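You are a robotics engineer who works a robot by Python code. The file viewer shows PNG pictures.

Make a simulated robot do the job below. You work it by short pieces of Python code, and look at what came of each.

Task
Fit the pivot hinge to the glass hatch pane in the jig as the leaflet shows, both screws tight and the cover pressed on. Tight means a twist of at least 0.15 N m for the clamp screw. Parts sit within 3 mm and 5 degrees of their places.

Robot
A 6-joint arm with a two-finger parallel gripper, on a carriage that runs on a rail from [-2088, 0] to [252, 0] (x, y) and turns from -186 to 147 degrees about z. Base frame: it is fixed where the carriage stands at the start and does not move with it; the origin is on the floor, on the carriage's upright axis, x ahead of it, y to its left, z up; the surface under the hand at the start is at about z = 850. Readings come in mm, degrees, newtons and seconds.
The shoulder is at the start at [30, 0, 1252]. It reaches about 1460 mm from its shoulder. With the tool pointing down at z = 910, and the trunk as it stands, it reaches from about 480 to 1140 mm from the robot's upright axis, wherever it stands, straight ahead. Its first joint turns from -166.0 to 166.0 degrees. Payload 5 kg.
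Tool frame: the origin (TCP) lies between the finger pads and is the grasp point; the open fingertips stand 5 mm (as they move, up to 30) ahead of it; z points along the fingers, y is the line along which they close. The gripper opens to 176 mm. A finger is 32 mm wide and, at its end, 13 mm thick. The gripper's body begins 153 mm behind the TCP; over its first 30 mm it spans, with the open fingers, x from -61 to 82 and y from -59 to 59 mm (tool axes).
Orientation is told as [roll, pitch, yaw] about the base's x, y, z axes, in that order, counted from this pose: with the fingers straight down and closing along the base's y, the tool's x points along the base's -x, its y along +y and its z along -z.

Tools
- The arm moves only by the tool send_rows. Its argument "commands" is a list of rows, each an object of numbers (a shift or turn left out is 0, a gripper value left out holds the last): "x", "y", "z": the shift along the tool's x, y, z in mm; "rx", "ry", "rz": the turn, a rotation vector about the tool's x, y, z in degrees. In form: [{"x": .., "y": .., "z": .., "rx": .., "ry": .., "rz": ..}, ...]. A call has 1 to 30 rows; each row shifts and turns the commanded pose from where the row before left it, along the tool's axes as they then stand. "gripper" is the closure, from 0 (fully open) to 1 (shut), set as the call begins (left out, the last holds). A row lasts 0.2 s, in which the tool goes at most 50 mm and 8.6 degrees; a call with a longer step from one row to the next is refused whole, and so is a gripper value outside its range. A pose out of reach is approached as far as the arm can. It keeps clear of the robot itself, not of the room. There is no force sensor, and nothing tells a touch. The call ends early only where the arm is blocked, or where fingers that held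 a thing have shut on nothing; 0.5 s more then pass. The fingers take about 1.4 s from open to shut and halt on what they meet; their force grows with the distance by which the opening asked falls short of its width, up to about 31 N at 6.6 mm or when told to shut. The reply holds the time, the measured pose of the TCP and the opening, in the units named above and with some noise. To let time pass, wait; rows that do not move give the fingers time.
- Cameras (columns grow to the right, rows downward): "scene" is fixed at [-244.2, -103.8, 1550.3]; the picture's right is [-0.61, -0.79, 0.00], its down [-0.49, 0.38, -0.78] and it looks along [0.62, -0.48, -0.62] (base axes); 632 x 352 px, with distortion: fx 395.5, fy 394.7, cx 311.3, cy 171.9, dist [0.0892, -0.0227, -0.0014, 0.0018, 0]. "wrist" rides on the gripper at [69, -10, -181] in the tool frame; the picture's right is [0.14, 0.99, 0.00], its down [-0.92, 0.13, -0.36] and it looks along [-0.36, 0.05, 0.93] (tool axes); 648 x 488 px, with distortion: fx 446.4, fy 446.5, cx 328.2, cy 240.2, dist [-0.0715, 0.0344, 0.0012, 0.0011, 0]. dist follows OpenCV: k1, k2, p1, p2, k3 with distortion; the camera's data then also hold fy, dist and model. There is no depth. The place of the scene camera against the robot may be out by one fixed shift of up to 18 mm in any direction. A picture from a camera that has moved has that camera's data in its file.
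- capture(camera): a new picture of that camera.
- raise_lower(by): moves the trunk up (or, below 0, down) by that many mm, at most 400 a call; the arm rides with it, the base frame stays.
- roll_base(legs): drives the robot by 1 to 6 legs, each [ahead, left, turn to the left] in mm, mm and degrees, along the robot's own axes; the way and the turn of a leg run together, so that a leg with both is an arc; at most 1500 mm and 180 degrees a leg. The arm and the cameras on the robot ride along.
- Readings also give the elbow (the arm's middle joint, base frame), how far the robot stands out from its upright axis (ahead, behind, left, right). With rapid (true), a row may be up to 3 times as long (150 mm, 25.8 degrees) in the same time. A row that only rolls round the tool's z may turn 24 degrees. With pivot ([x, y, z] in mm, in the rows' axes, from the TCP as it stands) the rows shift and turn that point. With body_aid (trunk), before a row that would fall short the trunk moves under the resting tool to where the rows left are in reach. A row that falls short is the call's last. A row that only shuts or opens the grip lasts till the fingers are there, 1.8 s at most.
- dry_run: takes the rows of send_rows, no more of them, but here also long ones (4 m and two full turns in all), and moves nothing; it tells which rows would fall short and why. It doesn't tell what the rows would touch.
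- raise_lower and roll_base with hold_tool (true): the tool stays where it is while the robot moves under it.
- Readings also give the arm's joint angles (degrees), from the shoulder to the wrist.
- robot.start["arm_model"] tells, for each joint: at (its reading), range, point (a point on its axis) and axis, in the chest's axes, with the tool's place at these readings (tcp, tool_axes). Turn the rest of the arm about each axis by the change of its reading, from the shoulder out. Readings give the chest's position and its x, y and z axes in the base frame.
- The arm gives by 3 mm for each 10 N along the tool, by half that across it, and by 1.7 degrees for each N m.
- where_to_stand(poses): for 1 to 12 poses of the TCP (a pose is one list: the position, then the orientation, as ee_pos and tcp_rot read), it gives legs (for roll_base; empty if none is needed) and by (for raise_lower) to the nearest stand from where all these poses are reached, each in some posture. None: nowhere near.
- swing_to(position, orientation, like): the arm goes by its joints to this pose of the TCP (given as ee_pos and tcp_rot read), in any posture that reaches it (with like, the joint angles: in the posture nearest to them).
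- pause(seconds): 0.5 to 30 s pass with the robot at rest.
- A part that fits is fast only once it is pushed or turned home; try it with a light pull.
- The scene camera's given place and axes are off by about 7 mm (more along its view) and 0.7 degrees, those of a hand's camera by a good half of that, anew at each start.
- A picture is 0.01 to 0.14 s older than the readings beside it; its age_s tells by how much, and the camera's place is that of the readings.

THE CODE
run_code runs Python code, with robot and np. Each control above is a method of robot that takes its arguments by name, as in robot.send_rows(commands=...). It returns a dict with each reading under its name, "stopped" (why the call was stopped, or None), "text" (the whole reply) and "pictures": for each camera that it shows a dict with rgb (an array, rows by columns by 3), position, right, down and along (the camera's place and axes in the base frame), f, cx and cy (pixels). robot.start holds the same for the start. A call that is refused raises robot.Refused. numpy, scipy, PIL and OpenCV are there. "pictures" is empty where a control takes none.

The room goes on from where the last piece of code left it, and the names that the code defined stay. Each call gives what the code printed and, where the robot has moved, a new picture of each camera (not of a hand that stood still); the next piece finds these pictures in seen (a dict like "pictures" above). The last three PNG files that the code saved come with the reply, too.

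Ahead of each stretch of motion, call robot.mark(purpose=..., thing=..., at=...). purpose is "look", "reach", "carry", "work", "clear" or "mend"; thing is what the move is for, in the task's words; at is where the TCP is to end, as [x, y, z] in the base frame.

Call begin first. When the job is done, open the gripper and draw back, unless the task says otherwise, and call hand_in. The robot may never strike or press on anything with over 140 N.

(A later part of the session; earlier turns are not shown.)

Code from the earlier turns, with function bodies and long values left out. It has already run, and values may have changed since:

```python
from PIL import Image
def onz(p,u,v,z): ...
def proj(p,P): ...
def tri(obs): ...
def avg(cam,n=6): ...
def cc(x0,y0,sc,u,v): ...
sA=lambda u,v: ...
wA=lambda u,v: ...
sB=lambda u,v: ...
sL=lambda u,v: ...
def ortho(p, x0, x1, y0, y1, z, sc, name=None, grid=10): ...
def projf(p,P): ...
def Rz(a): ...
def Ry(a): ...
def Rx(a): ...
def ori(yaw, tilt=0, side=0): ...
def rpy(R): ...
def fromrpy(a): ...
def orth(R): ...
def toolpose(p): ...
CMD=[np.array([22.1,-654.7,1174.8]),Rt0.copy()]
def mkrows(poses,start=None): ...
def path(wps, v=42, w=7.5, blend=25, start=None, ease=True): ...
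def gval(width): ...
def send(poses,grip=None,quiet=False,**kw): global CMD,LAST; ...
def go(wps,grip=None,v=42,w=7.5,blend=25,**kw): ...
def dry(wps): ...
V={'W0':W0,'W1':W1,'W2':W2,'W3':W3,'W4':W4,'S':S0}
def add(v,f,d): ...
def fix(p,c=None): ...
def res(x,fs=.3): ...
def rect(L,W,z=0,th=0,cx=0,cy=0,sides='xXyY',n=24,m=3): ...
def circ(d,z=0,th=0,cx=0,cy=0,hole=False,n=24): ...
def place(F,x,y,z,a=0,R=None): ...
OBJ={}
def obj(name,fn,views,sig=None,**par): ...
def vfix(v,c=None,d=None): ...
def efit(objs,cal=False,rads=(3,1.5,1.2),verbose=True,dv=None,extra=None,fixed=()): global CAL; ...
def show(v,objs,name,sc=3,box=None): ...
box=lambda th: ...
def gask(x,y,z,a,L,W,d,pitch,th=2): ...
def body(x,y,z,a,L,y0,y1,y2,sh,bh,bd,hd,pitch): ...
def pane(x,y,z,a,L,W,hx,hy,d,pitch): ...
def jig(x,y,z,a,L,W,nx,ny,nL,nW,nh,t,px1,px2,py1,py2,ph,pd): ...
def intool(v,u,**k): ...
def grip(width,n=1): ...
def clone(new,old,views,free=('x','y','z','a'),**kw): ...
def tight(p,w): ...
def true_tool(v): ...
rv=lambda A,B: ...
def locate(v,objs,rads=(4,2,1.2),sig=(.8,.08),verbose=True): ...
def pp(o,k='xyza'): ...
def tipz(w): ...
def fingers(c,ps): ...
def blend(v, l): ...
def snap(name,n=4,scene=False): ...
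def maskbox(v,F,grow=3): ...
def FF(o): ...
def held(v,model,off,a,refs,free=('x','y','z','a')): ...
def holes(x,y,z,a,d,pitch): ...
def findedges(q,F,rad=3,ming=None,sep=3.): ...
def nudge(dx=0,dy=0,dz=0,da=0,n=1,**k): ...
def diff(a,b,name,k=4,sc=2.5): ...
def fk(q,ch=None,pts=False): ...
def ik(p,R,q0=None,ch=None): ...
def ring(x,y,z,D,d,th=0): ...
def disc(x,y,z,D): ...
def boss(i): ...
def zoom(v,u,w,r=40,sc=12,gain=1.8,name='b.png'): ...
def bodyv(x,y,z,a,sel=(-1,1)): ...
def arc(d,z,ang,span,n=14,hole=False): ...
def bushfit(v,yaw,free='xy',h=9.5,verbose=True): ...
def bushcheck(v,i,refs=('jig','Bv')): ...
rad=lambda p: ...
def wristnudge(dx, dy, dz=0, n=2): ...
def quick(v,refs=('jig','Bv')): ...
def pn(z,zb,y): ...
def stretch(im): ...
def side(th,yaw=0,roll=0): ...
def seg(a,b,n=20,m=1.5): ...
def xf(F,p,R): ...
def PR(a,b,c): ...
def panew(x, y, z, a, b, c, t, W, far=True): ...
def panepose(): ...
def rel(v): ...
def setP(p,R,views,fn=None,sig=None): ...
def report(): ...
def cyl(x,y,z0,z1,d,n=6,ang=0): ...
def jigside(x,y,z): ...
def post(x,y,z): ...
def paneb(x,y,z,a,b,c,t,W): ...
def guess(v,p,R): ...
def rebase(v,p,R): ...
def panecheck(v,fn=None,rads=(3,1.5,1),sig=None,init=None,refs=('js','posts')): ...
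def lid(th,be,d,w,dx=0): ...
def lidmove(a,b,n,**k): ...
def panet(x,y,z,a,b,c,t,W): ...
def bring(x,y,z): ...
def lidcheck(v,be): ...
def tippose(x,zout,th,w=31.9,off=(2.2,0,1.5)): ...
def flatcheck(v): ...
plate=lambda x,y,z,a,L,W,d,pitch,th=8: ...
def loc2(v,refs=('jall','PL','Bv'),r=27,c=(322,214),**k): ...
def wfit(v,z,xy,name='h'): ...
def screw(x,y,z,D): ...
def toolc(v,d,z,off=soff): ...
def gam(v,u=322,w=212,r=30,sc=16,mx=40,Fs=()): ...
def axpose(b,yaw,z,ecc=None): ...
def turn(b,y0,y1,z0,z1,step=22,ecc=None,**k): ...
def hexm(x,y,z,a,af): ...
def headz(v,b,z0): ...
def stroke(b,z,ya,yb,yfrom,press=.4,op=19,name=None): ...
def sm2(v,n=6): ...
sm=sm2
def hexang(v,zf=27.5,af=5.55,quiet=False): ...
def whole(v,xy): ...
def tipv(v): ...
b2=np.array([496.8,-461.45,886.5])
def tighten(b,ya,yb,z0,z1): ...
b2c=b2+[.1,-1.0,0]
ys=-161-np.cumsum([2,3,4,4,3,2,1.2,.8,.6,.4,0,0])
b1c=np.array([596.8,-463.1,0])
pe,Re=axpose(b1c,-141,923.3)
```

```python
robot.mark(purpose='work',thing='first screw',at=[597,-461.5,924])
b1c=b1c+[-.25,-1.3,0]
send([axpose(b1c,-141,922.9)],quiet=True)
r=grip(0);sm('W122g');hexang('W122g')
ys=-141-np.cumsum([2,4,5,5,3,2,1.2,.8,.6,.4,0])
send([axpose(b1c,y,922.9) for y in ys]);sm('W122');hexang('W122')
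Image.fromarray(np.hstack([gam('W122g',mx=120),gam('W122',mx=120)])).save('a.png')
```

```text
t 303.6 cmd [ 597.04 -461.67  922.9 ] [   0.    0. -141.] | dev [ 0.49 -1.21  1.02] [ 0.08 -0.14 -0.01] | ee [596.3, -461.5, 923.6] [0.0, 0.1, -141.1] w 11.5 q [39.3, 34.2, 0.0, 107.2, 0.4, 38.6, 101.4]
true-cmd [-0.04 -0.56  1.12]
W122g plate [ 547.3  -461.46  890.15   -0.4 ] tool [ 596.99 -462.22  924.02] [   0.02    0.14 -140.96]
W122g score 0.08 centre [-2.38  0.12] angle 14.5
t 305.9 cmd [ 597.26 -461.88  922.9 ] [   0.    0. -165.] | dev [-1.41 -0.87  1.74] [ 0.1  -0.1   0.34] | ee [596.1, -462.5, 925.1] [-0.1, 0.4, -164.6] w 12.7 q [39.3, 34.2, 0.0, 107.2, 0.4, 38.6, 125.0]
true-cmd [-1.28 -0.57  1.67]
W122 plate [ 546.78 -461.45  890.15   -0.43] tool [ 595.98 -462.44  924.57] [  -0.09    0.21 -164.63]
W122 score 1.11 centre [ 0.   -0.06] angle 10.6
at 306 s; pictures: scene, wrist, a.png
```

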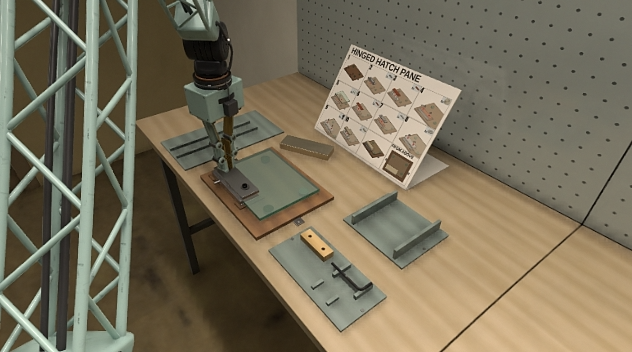

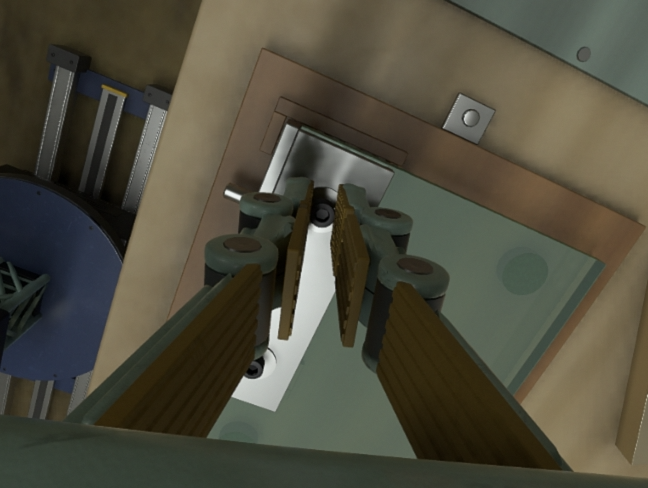

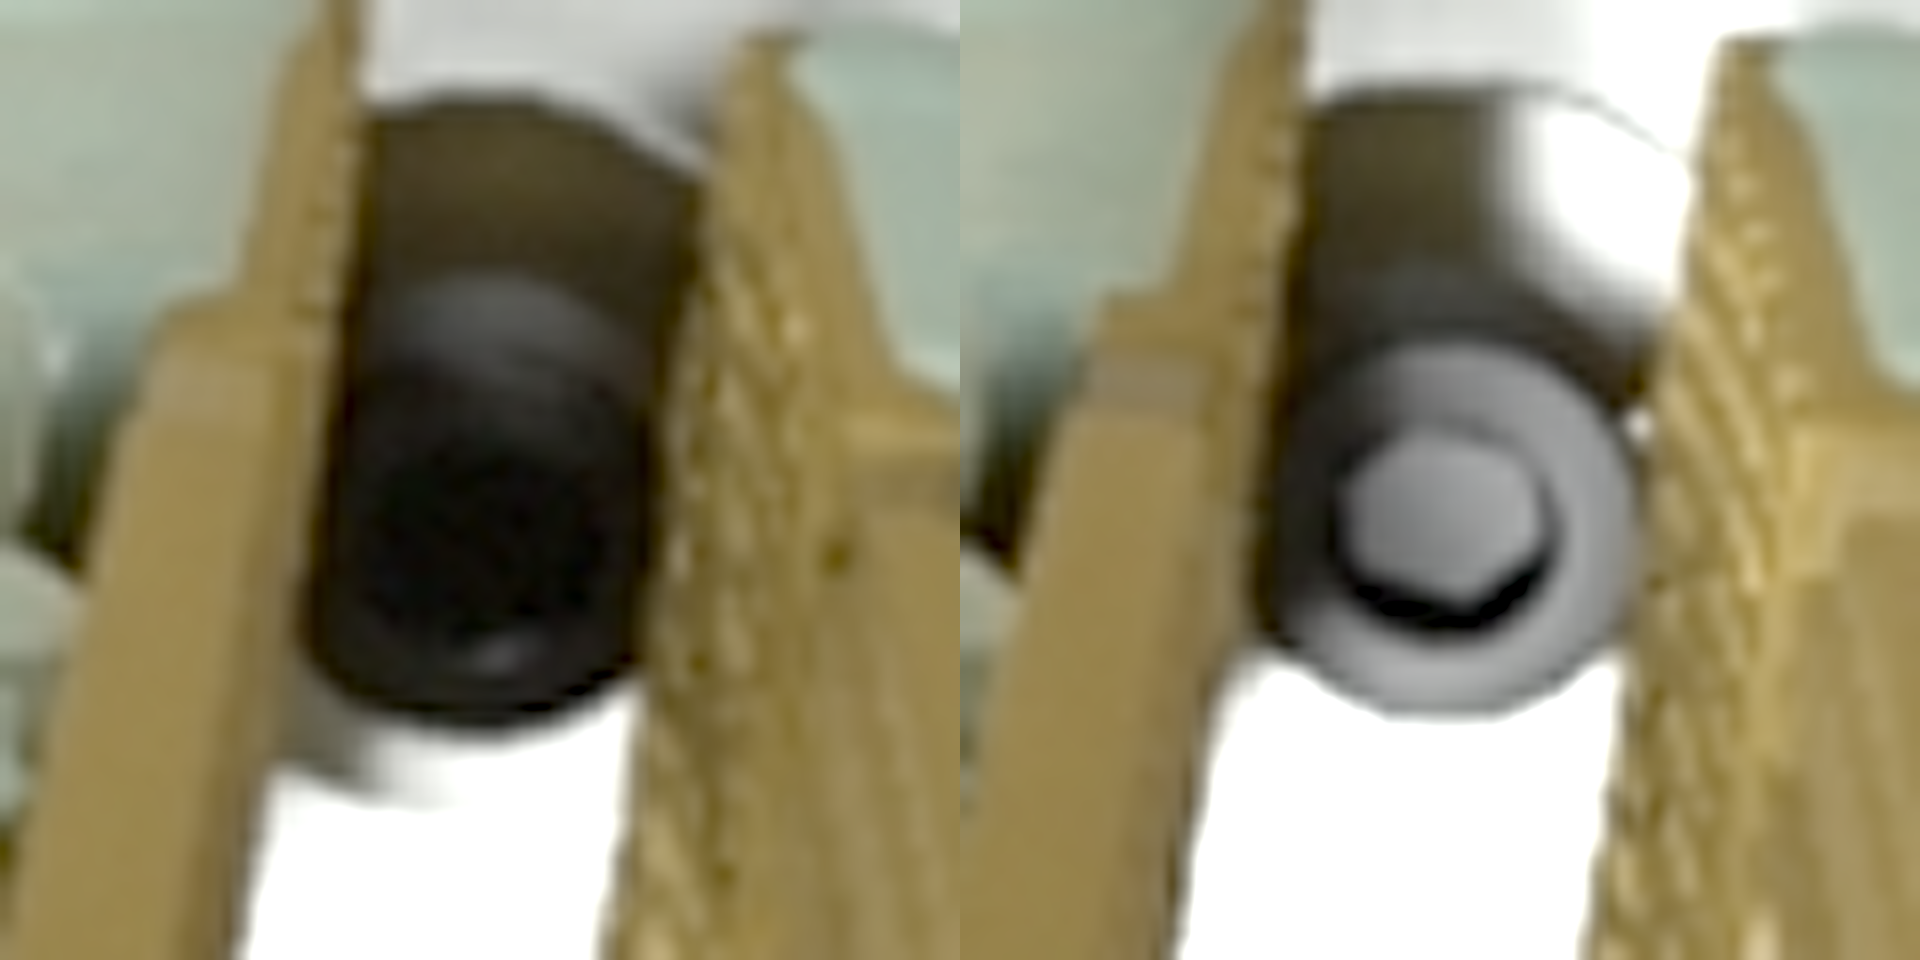

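```python
robot.mark(purpose='clear',thing='first screw',at=[597,-462,924])
send([(CMD[0].copy(),CMD[1].copy())],grip=gval(22));sm('W123o')
obj('cv',box(19),['W1','W2','W3','W60','W55','W122p','W94','W54'],x=586.4,y=-740,z=870,a=28,L=167,W=54)
efit(['cv'],rads=(4,2.5,1.5,1.2))
ims=[show(v,['cv'],None,3) for v in ['W2','W3','W60','W122p']]
H=max(i.shape[0] for i in ims);ims=[np.pad(i,((0,H-i.shape[0]),(0,5),(0,0))) for i in ims]
Image.fromarray(np.hstack(ims[:2])).save('a.png');Image.fromarray(np.hstack(ims[2:])).save('b.png')
```

```text
t 306.7 cmd [ 597.26 -461.88  922.9 ] [   0.    0. -165.] | dev [-1.74 -0.55  1.2 ] [ 0.15 -0.12 -0.27] | ee [596.4, -462.7, 925.1] [-0.2, 0.4, -165.2] w 21.7 q [39.3, 34.2, 0.0, 107.2, 0.4, 38.6, 125.6]
true-cmd [-1.3  -0.93  1.84]
W123o plate [ 546.43 -461.57  890.15   -0.39] tool [ 595.96 -462.81  924.74] [  -0.14    0.22 -165.24]
cv {'x': 585.9, 'y': -739.89, 'z': 868.32, 'a': 28.2, 'L': 167.31, 'W': 56.02} {'W1': (120, 0.2), 'W2': (114, 0.14), 'W3': (93, 0.14), 'W60': (46, 0.07), 'W55': (21, 0.11), 'W122p': (22, 0.1), 'W94': (18, 0.61), 'W54': (18, 0.09)}
at 307 s; pictures: scene, wrist, a.png, b.png
```

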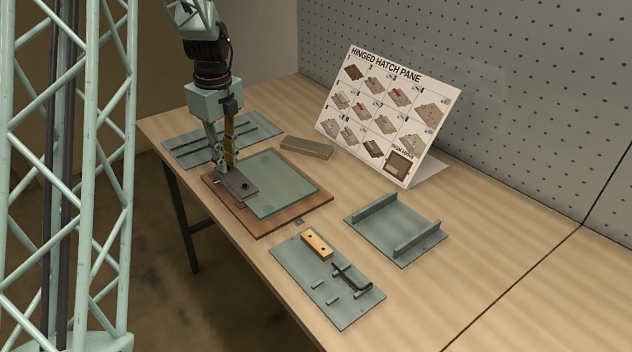

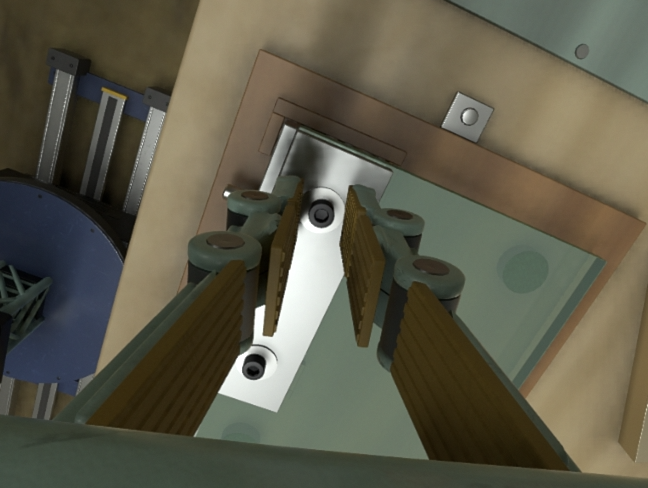

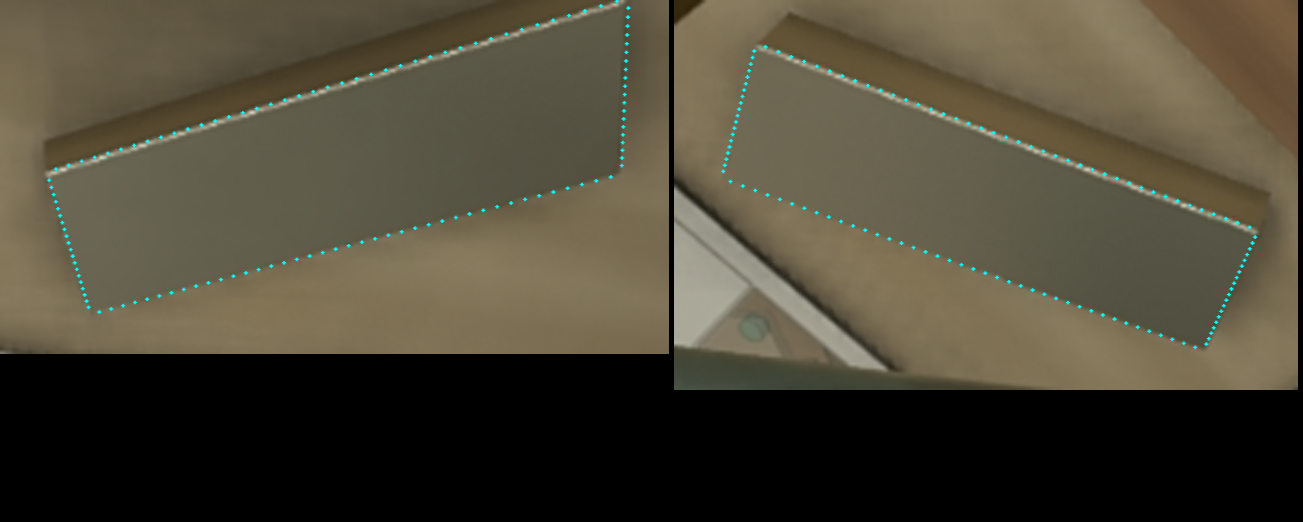

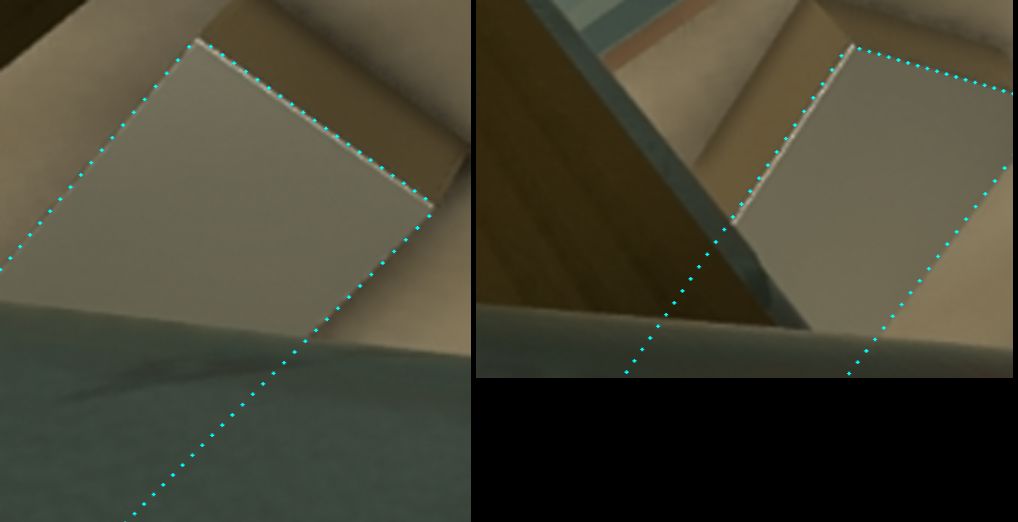

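```python
robot.mark(purpose='reach',thing='cover',at=[585.9,-739.9,867])
wps=[((597,-462,945),ori(-165)),((596,-490,960),ori(-152)),((586.5,-722,940),ori(-66)),((586.3,-739,900),ori(-61.8))]
dry(wps);go(wps,grip=0.0,w=8.2,blend=12)
snap('W124',scene=True);locate('W124',['cv']);print('true-cmd',true_tool('W124')[0]-CMD[0])
show('W124',['cv','jall'],'a.png',2,(0,0,648,488))
```

```text
every row is in reach
t 310.5 cmd [ 586.3 -739.   900. ] [  0.    0.  -61.8] | dev [ 0.44 -1.54  1.63] [ 0.04 -0.09 -0.03] | ee [585.6, -739.1, 901.6] [0.0, 0.1, -61.7] w 175.6 q [53.1, 49.0, 0.0, 77.3, 0.1, 53.7, 8.6]
locate W124 [-0.74  0.17 -0.32 -0.03  0.02 -0.02] {'cv': (117, 0.29)} tool [ 585.35 -739.78  901.32] [  0.04   0.01 -61.81]
true-cmd [-0.95 -0.78  1.32]
at 310 s; pictures: scene, wrist, a.png
```

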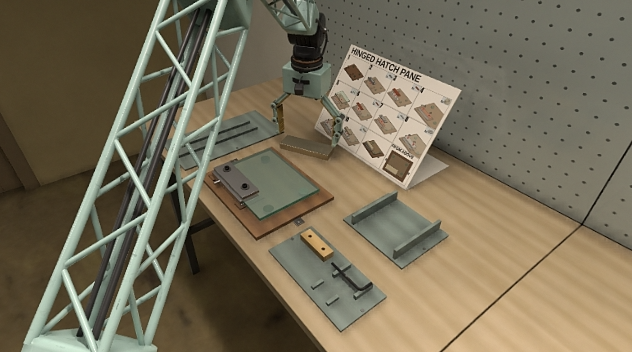

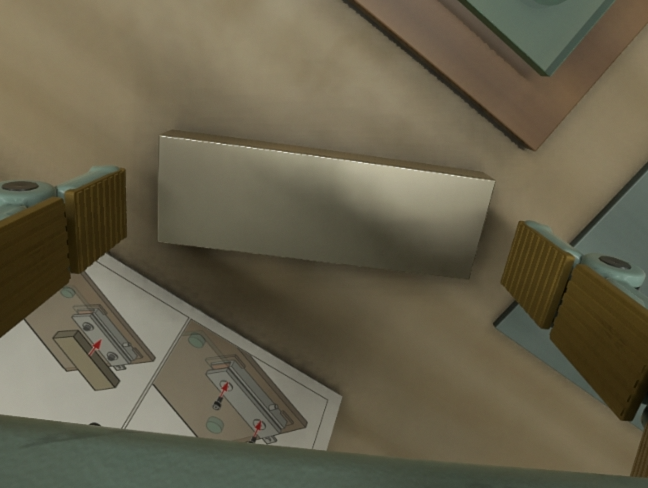

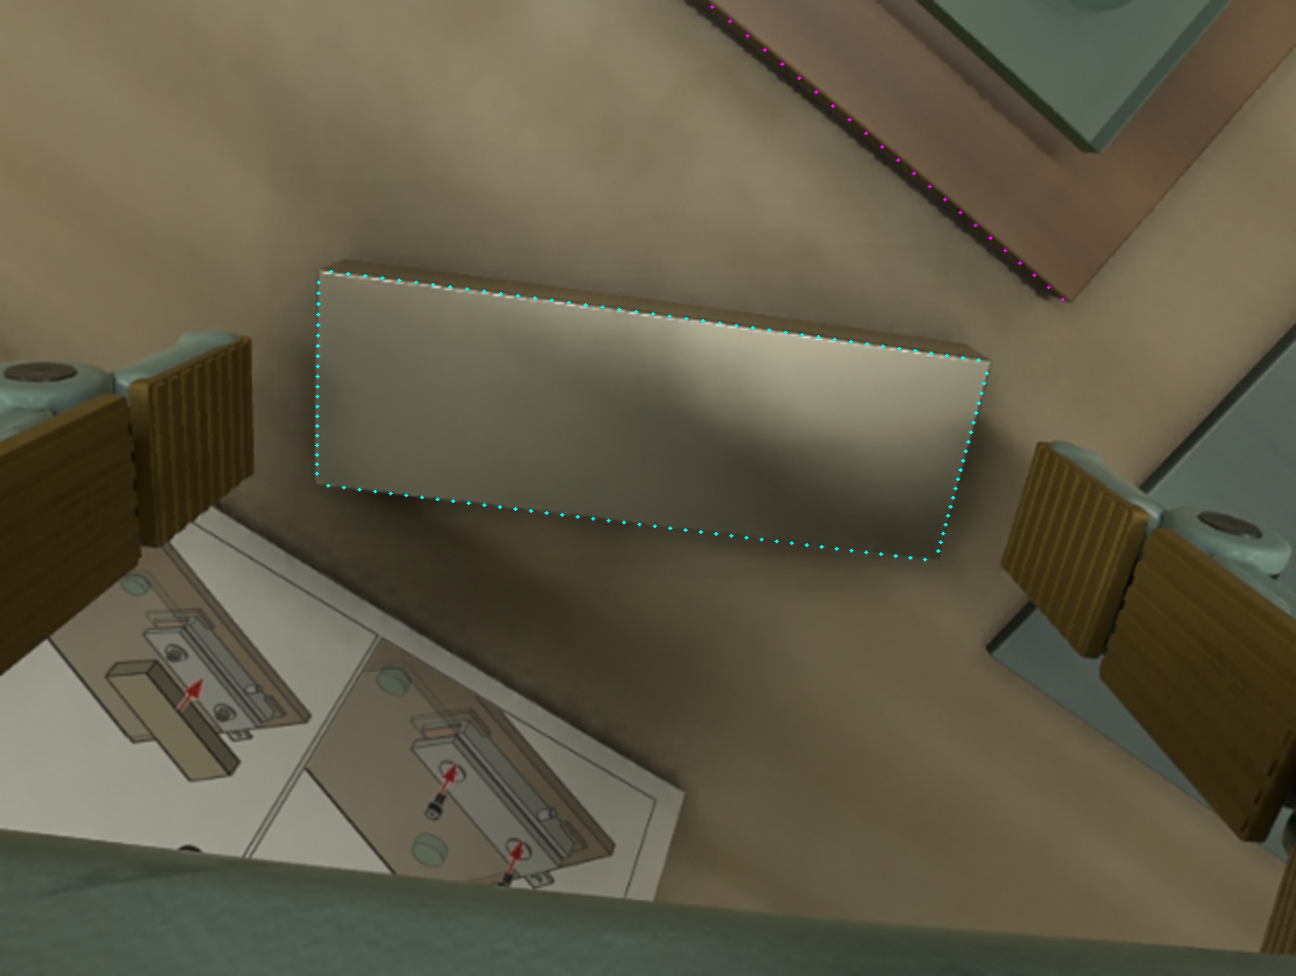

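```python
zoom('W124',100,350,55,10,1.6,'c.png')
go([((586.7,-739.0,863.4),None)])
r=grip(150)
snap('W125',n=6);locate('W125',['jall','cv']);print('true-cmd',true_tool('W125')[0]-CMD[0])
if 164<r['grip_width']<171:
    clone('t','cv',['W125'],free=('x','y','a','L','W'));efit(['t']);p,R=true_tool('W125');coff=R.T@(pp('t','xyz')-p);print('coff',coff)
    robot.mark(purpose='carry',thing='cover',at=[546.8,-461.6,900])
    go([((586.7,-739,895),None),((581,-700,934),ori(-66)),((549,-475,934),ori(-89)),((547.6,-460.6,917),ori(-90.4))],blend=14)
    snap('W126',n=6);locate('W126',['jall']);print('true-cmd',true_tool('W126')[0]-CMD[0])
    held('W126','cv',(0,0,-coff[2]),-.4,['jall'])
    show('W126',['jall','PLo','h','Bv'],'a.png',2,(0,0,648,488));diff('W125','W126','b.png')
```

```text
t 311.2 cmd [ 586.7 -739.   863.4] [  0.    0.  -61.8] | dev [ 0.14 -1.43  0.82] [ 0.07 -0.11 -0.1 ] | ee [585.2, -739.7, 864.1] [0.1, 0.2, -61.9] w 175.6 q [53.1, 50.9, 0.0, 78.3, 0.2, 50.9, 8.7]
t 312.4 cmd [ 586.7 -739.   863.4] [  0.    0.  -61.8] | dev [-0.93 -0.01  0.94] [ 0.09 -0.17 -0.05] | ee [584.5, -738.2, 864.5] [0.1, 0.1, -61.9] w 168.4 q [53.1, 50.8, 0.0, 78.3, 0.1, 50.8, 8.7]
locate W125 [-0.13 -0.81  1.53 -0.04 -0.03 -0.05] {'jall': (7, 0.08), 'cv': (84, 0.16)} tool [ 585.06 -739.58  866.02] [  0.17  -0.02 -61.92]
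true-cmd [-1.64 -0.58  2.62]
t {'x': 585.34, 'y': -740.17, 'z': 868.32, 'a': 28.22, 'L': 168.86, 'W': 55.95} {'W125': (89, 0.14)}
coff [-0.65 -0.02 -2.3 ]
t 314.9 cmd [ 547.6 -460.6  917. ] [  0.    0.  -90.4] | dev [ 0.22 -2.65 -0.26] [-0.12  0.09  0.08] | ee [547.9, -460.6, 918.4] [-0.1, -0.2, -90.3] w 168.4 q [41.6, 32.4, 0.0, 112.4, -0.2, 35.3, 48.8]
locate W126 [-0.66 -0.27 -0.54 -0.    0.02 -0.03] {'jall': (75, 0.07)} tool [ 547.09 -462.21  917.03] [ -0.12  -0.15 -90.34]
true-cmd [-0.51 -1.61  0.03]
locate W126 [-0.66 -0.27 -0.54 -0.    0.02 -0.03] {'jall': (75, 0.07)} tool [ 547.09 -462.21  917.03] [ -0.12  -0.15 -90.34]
h {'x': 547.56, 'y': -463.04, 'z': 918.91, 'a': -0.07, 'L': 167.31, 'W': 56.02} {'W126': (88, 0.18)}
in hand [ 0.47 -0.83  1.87]
at 315 s; pictures: scene, wrist, c.png, a.png, b.png
```

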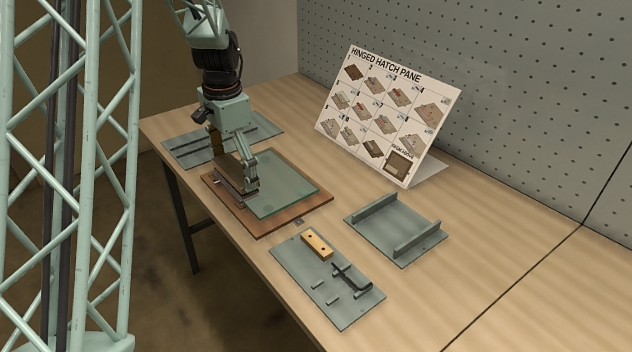

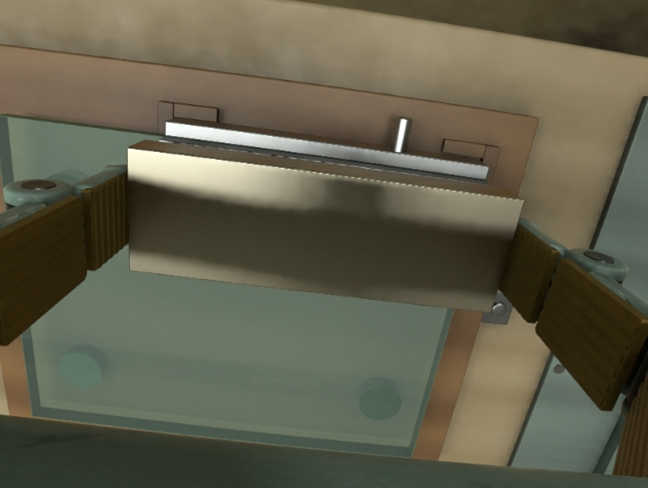

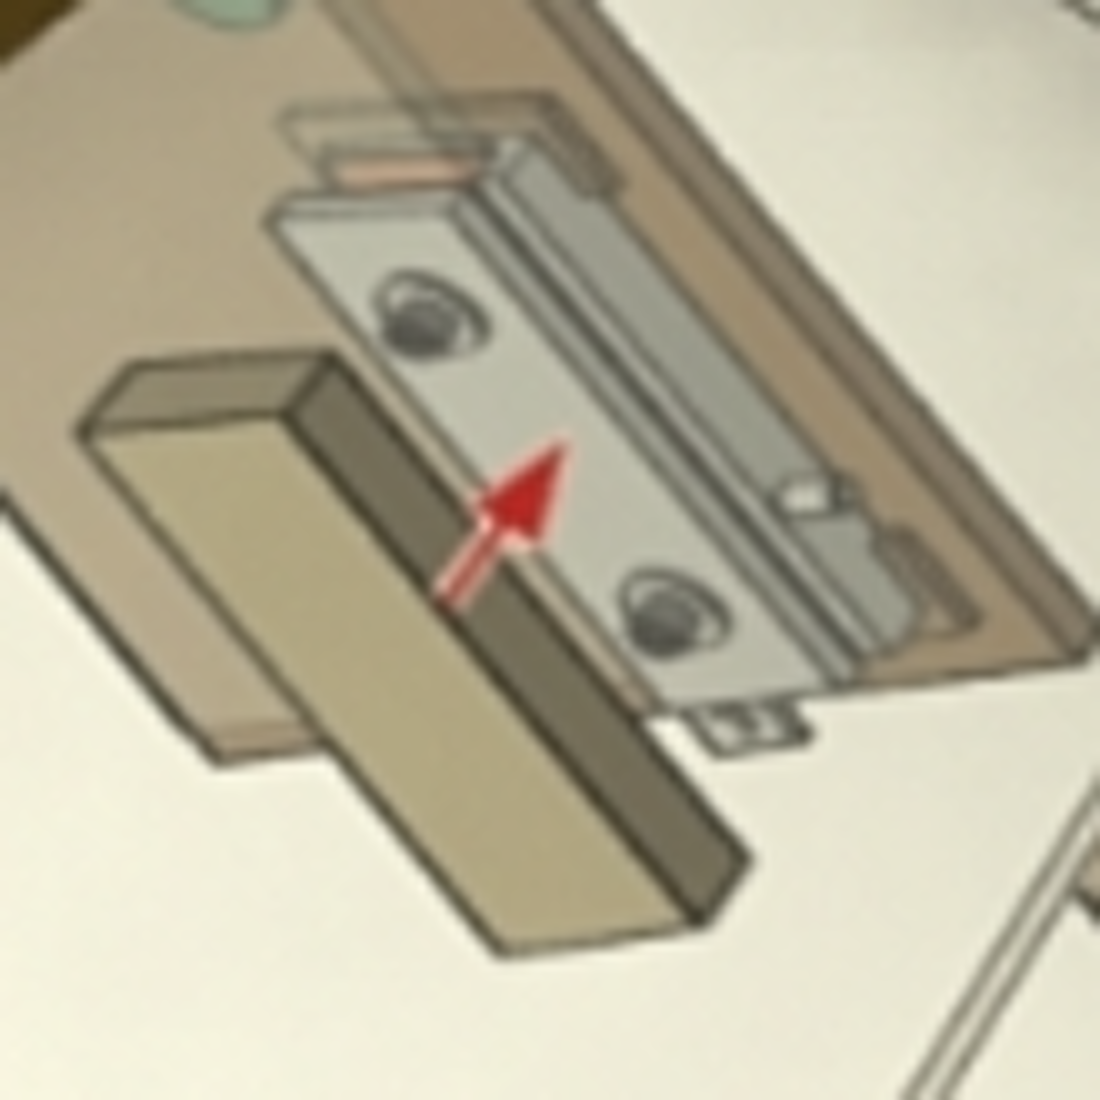

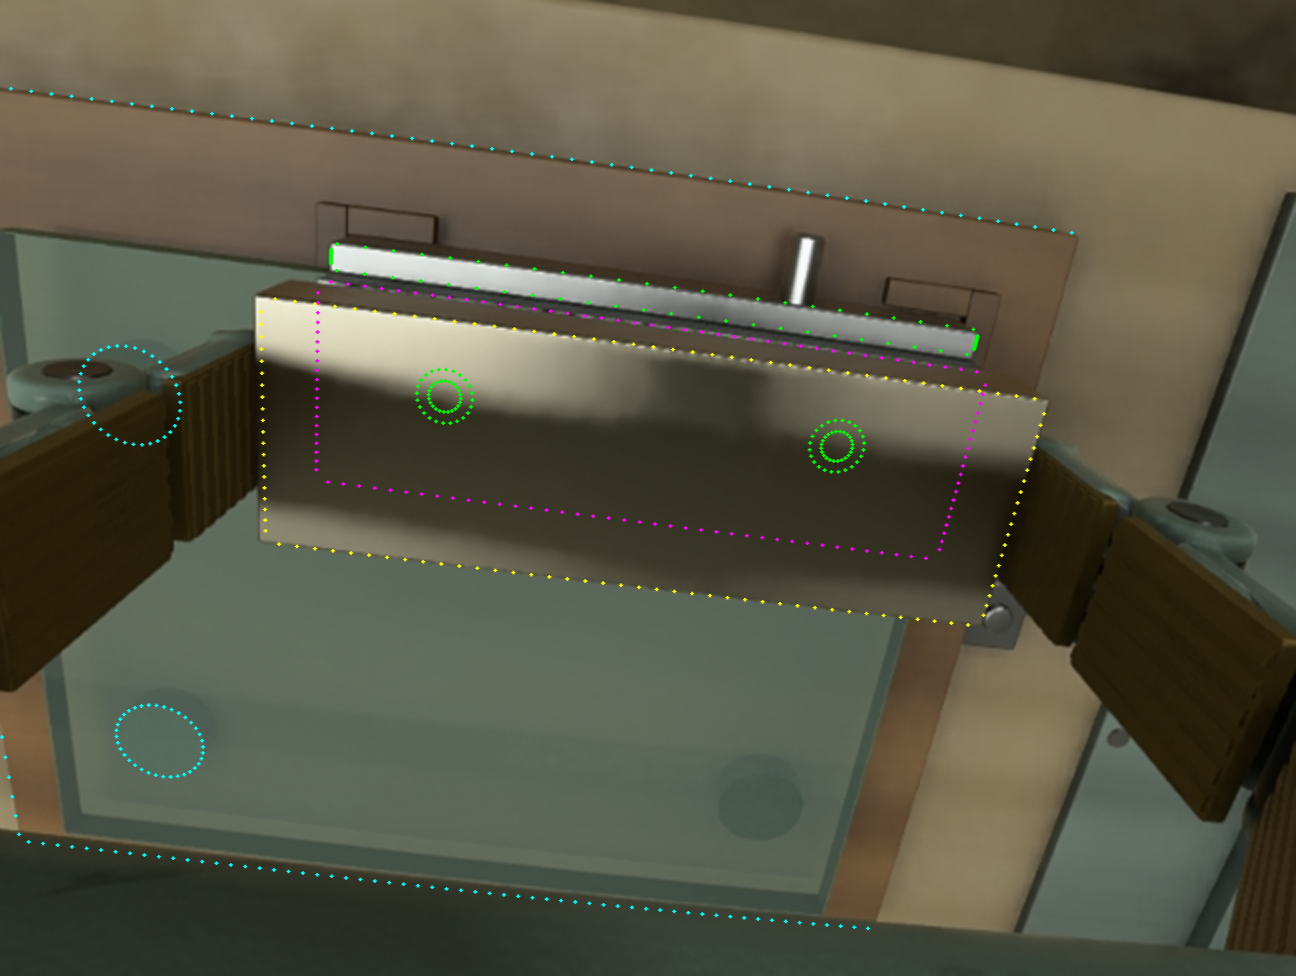

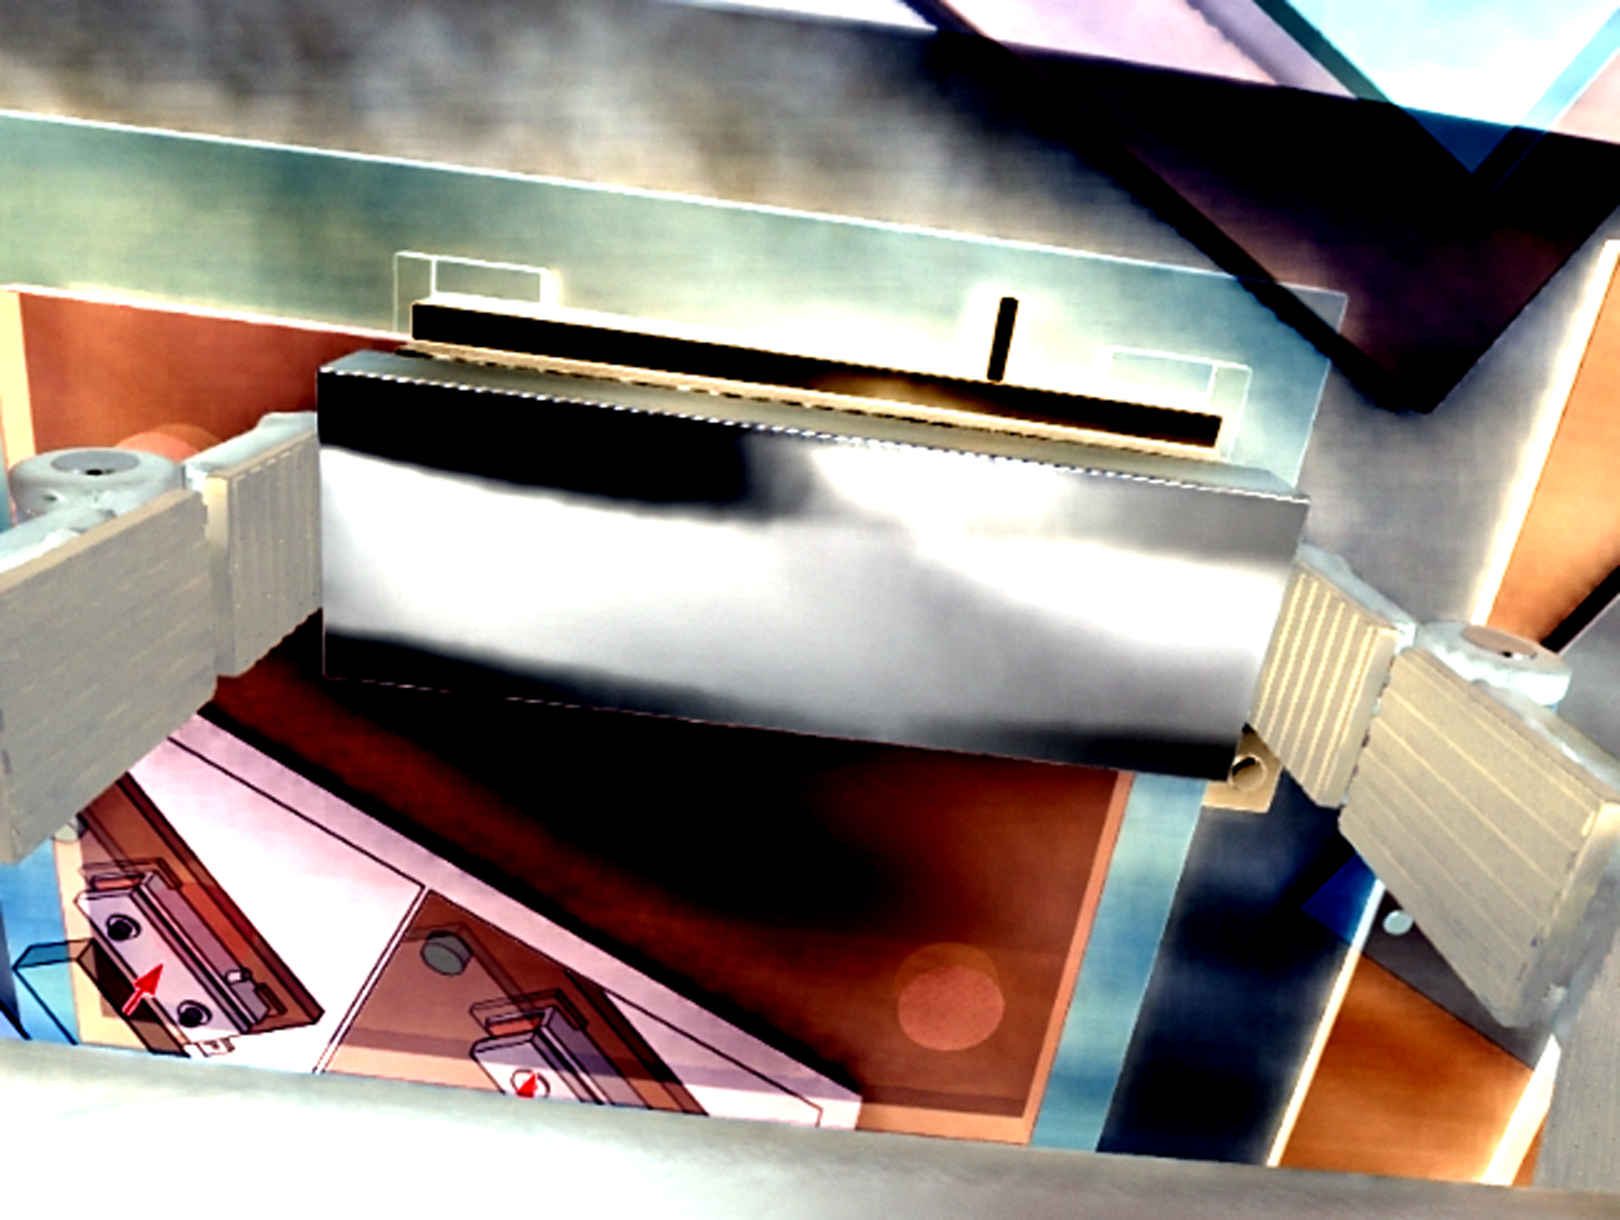

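```python
spine=lambda x,y,z,a:bodyv(x,y,z,a,sel=())
for v in ['W78','W122p','W123o','W126']:
    if v!='W126': loc2(v,['jall'],sig=(1.5,.06),verbose=False)
    obj('SP',spine,[v],sig=dict(z=0),x=546.6,y=-461.6,z=868.05,a=-.3);efit(['SP'])
    if v!='W126': clone('t','PLo',[v],free=('x','y','a'));efit(['t'])
OBJ['cv']['par'].update(L=168.0,W=56.0)
def cfit(v):
    p,R=true_tool(v);clone('h','cv',[v],x=p[0],y=p[1]-.3,z=p[2]+3.3,a=-.3);m=V[v]['mask'];V[v]['mask']=m*0;efit(['h'],rads=(3,2,1.2));V[v]['mask']=m;print('in hand',pp('h','xyz')-p)
    obj('SP',spine,[v],sig=dict(z=0),x=546.6,y=-461.6,z=868.05,a=-.3);V[v]['mask']=m|maskbox(v,FF('h'),1);efit(['SP']);V[v]['mask']=m
cfit('W126')
h=pp('h');bot=place([rect(168,56,-18,0,n=30,sides='Y',m=0)],*h)
im=np.vstack([show('W126',['h','SP','PLo',bot],None,10,(120,110,260,170)),show('W126',['h','SP','PLo',bot],None,10,(395,150,535,210))]);Image.fromarray(im).save('a.png')
show('W123o',['PLo'],'b.png',8,(250,90,420,200));
```

```text
true-cmd [-0.77 -1.5  -0.01]
SP {'x': 545.08, 'y': -461.47, 'z': 868.05, 'a': -0.07} {'W78': (72, 0.16)}
t {'x': 545.68, 'y': -461.21, 'z': 890.15, 'a': -0.16, 'L': 163.07, 'W': 51.18} {'W78': (76, 0.08)}
true-cmd [0.16 0.55 1.6 ]
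SP {'x': 546.9, 'y': -461.03, 'z': 868.05, 'a': -0.34} {'W122p': (23, 0.05)}
t {'x': 547.22, 'y': -460.88, 'z': 890.15, 'a': -0.22, 'L': 163.07, 'W': 51.18} {'W122p': (33, 0.06)}
true-cmd [-1.3  -0.93  1.84]
SP {'x': 546.26, 'y': -462.46, 'z': 868.05, 'a': 0.01} {'W123o': (20, 0.05)}
t {'x': 546.43, 'y': -461.57, 'z': 890.15, 'a': -0.39, 'L': 163.07, 'W': 51.18} {'W123o': (62, 0.07)}
SP {'x': 546.43, 'y': -461.94, 'z': 868.05, 'a': -0.36} {'W126': (72, 0.11)}
h {'x': 546.98, 'y': -462.89, 'z': 919.46, 'a': -0.03, 'L': 168.0, 'W': 56.0} {'W126': (117, 0.19)}
in hand [-0.11 -0.68  2.43]
SP {'x': 546.43, 'y': -461.94, 'z': 868.05, 'a': -0.36} {'W126': (72, 0.11)}
at 315 s; pictures: a.png, b.png
```

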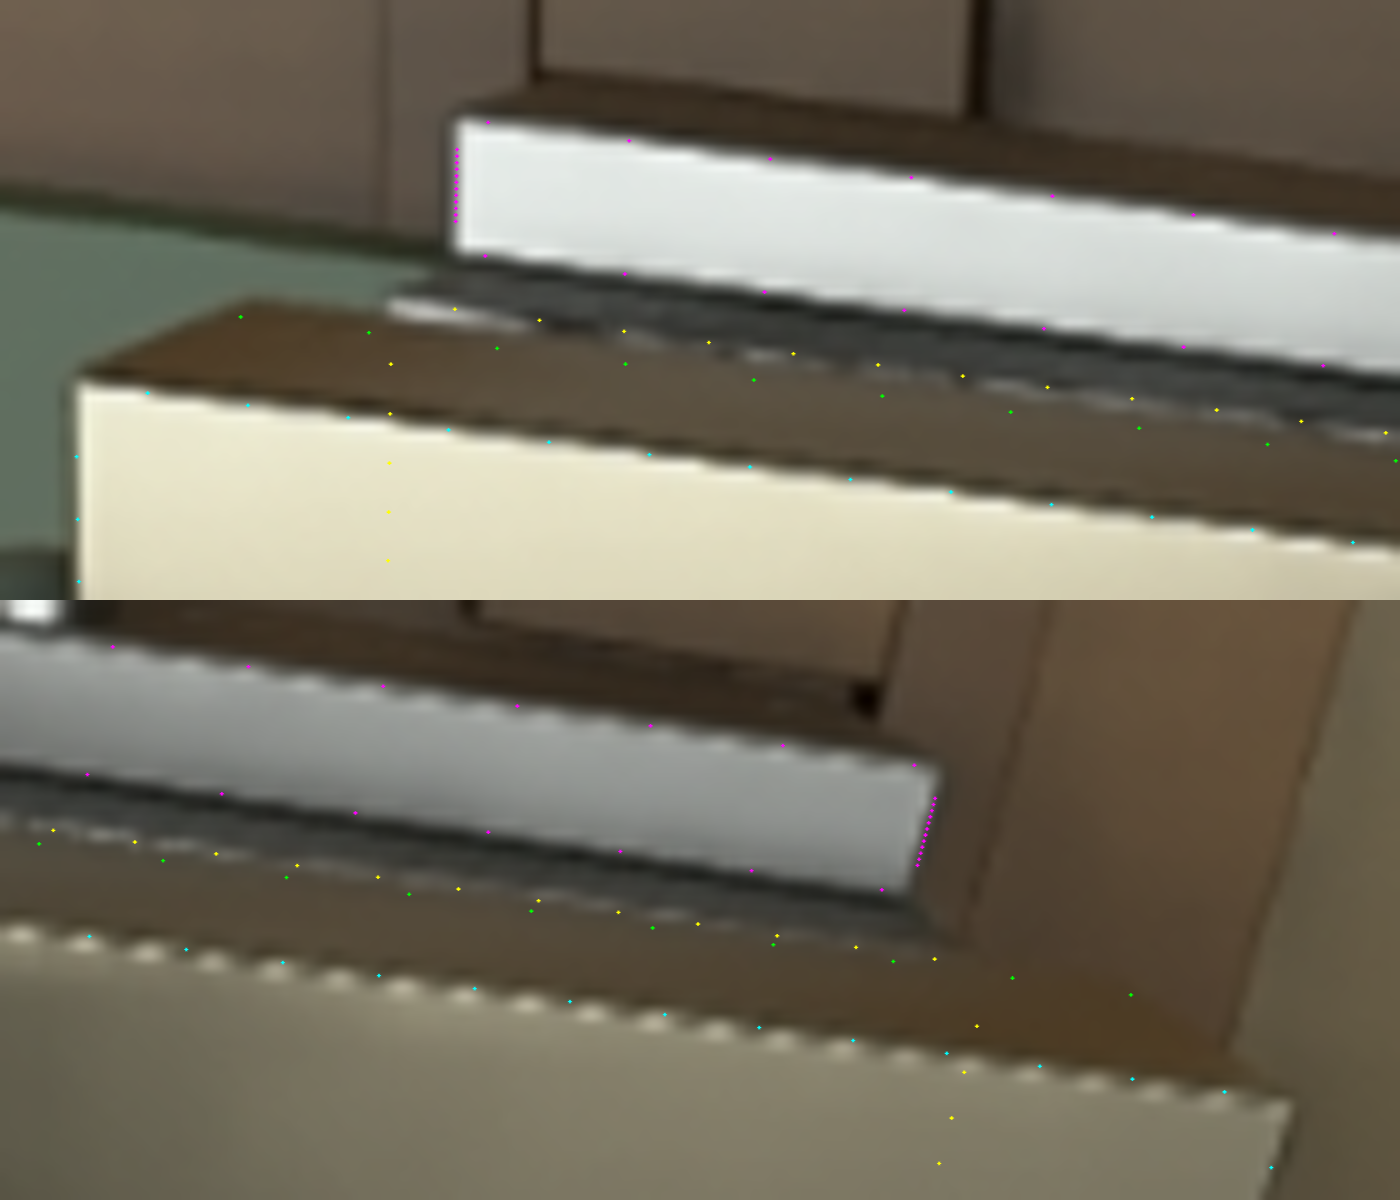

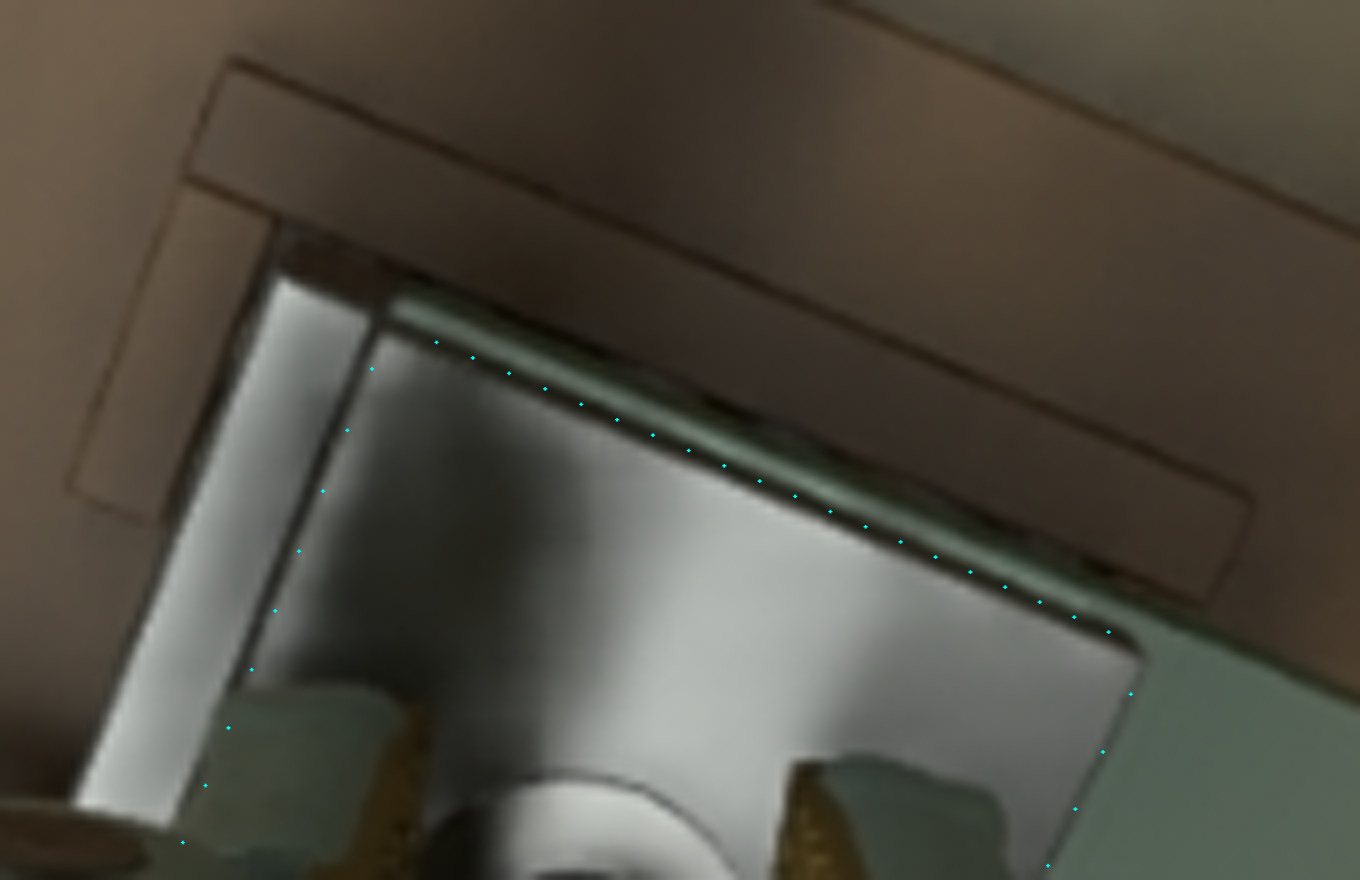

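```python
nudge(.05,.8,-8.6,da=-.38,n=3)
def cst(v):
    snap(v,n=6);locate(v,['jall']);print('true-cmd',true_tool(v)[0]-CMD[0]);cfit(v)
    h=pp('h');s=pp('SP');print('cover-plate',h[0]-s[0]-.5,h[1]+.23-s[1]-.2,'yaw',h[3]-s[3]+.05,'top',h[2])
    bot=place([rect(168.8,56.9,-18,0,0,.23,n=30,sides='Y',m=0)],*h)
    im=np.vstack([show(v,['h','SP','PLo',bot],None,10,(115,110,255,170)),show(v,['h','SP','PLo',bot],None,10,(395,155,535,215))]);Image.fromarray(im).save('a.png')
cst('W127')
```

```text
t 316.0 cmd [ 547.65 -459.8   908.4 ] [  0.     0.   -90.78] | dev [-0.09 -1.6  -0.46] [-0.05  0.16 -0.05] | ee [548.8, -461.4, 908.1] [0.0, 0.0, -90.8] w 168.4 q [41.6, 33.0, 0.0, 112.8, -0.2, 34.3, 49.3]
locate W127 [-0.7  -0.15 -0.05 -0.01  0.03  0.01] {'jall': (76, 0.08)} tool [ 547.39 -461.56  907.97] [ -0.15  -0.04 -90.81]
true-cmd [-0.26 -1.76 -0.43]
h {'x': 547.26, 'y': -462.27, 'z': 910.36, 'a': -0.51, 'L': 168.0, 'W': 56.0} {'W127': (119, 0.17)}
in hand [-0.13 -0.71  2.39]
SP {'x': 546.5, 'y': -461.92, 'z': 868.05, 'a': -0.38} {'W127': (72, 0.17)}
cover-plate 0.26018625496669756 -0.3270921380589698 yaw -0.08482094651613474 top 910.3564857720668
at 316 s; pictures: scene, wrist, a.png
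```

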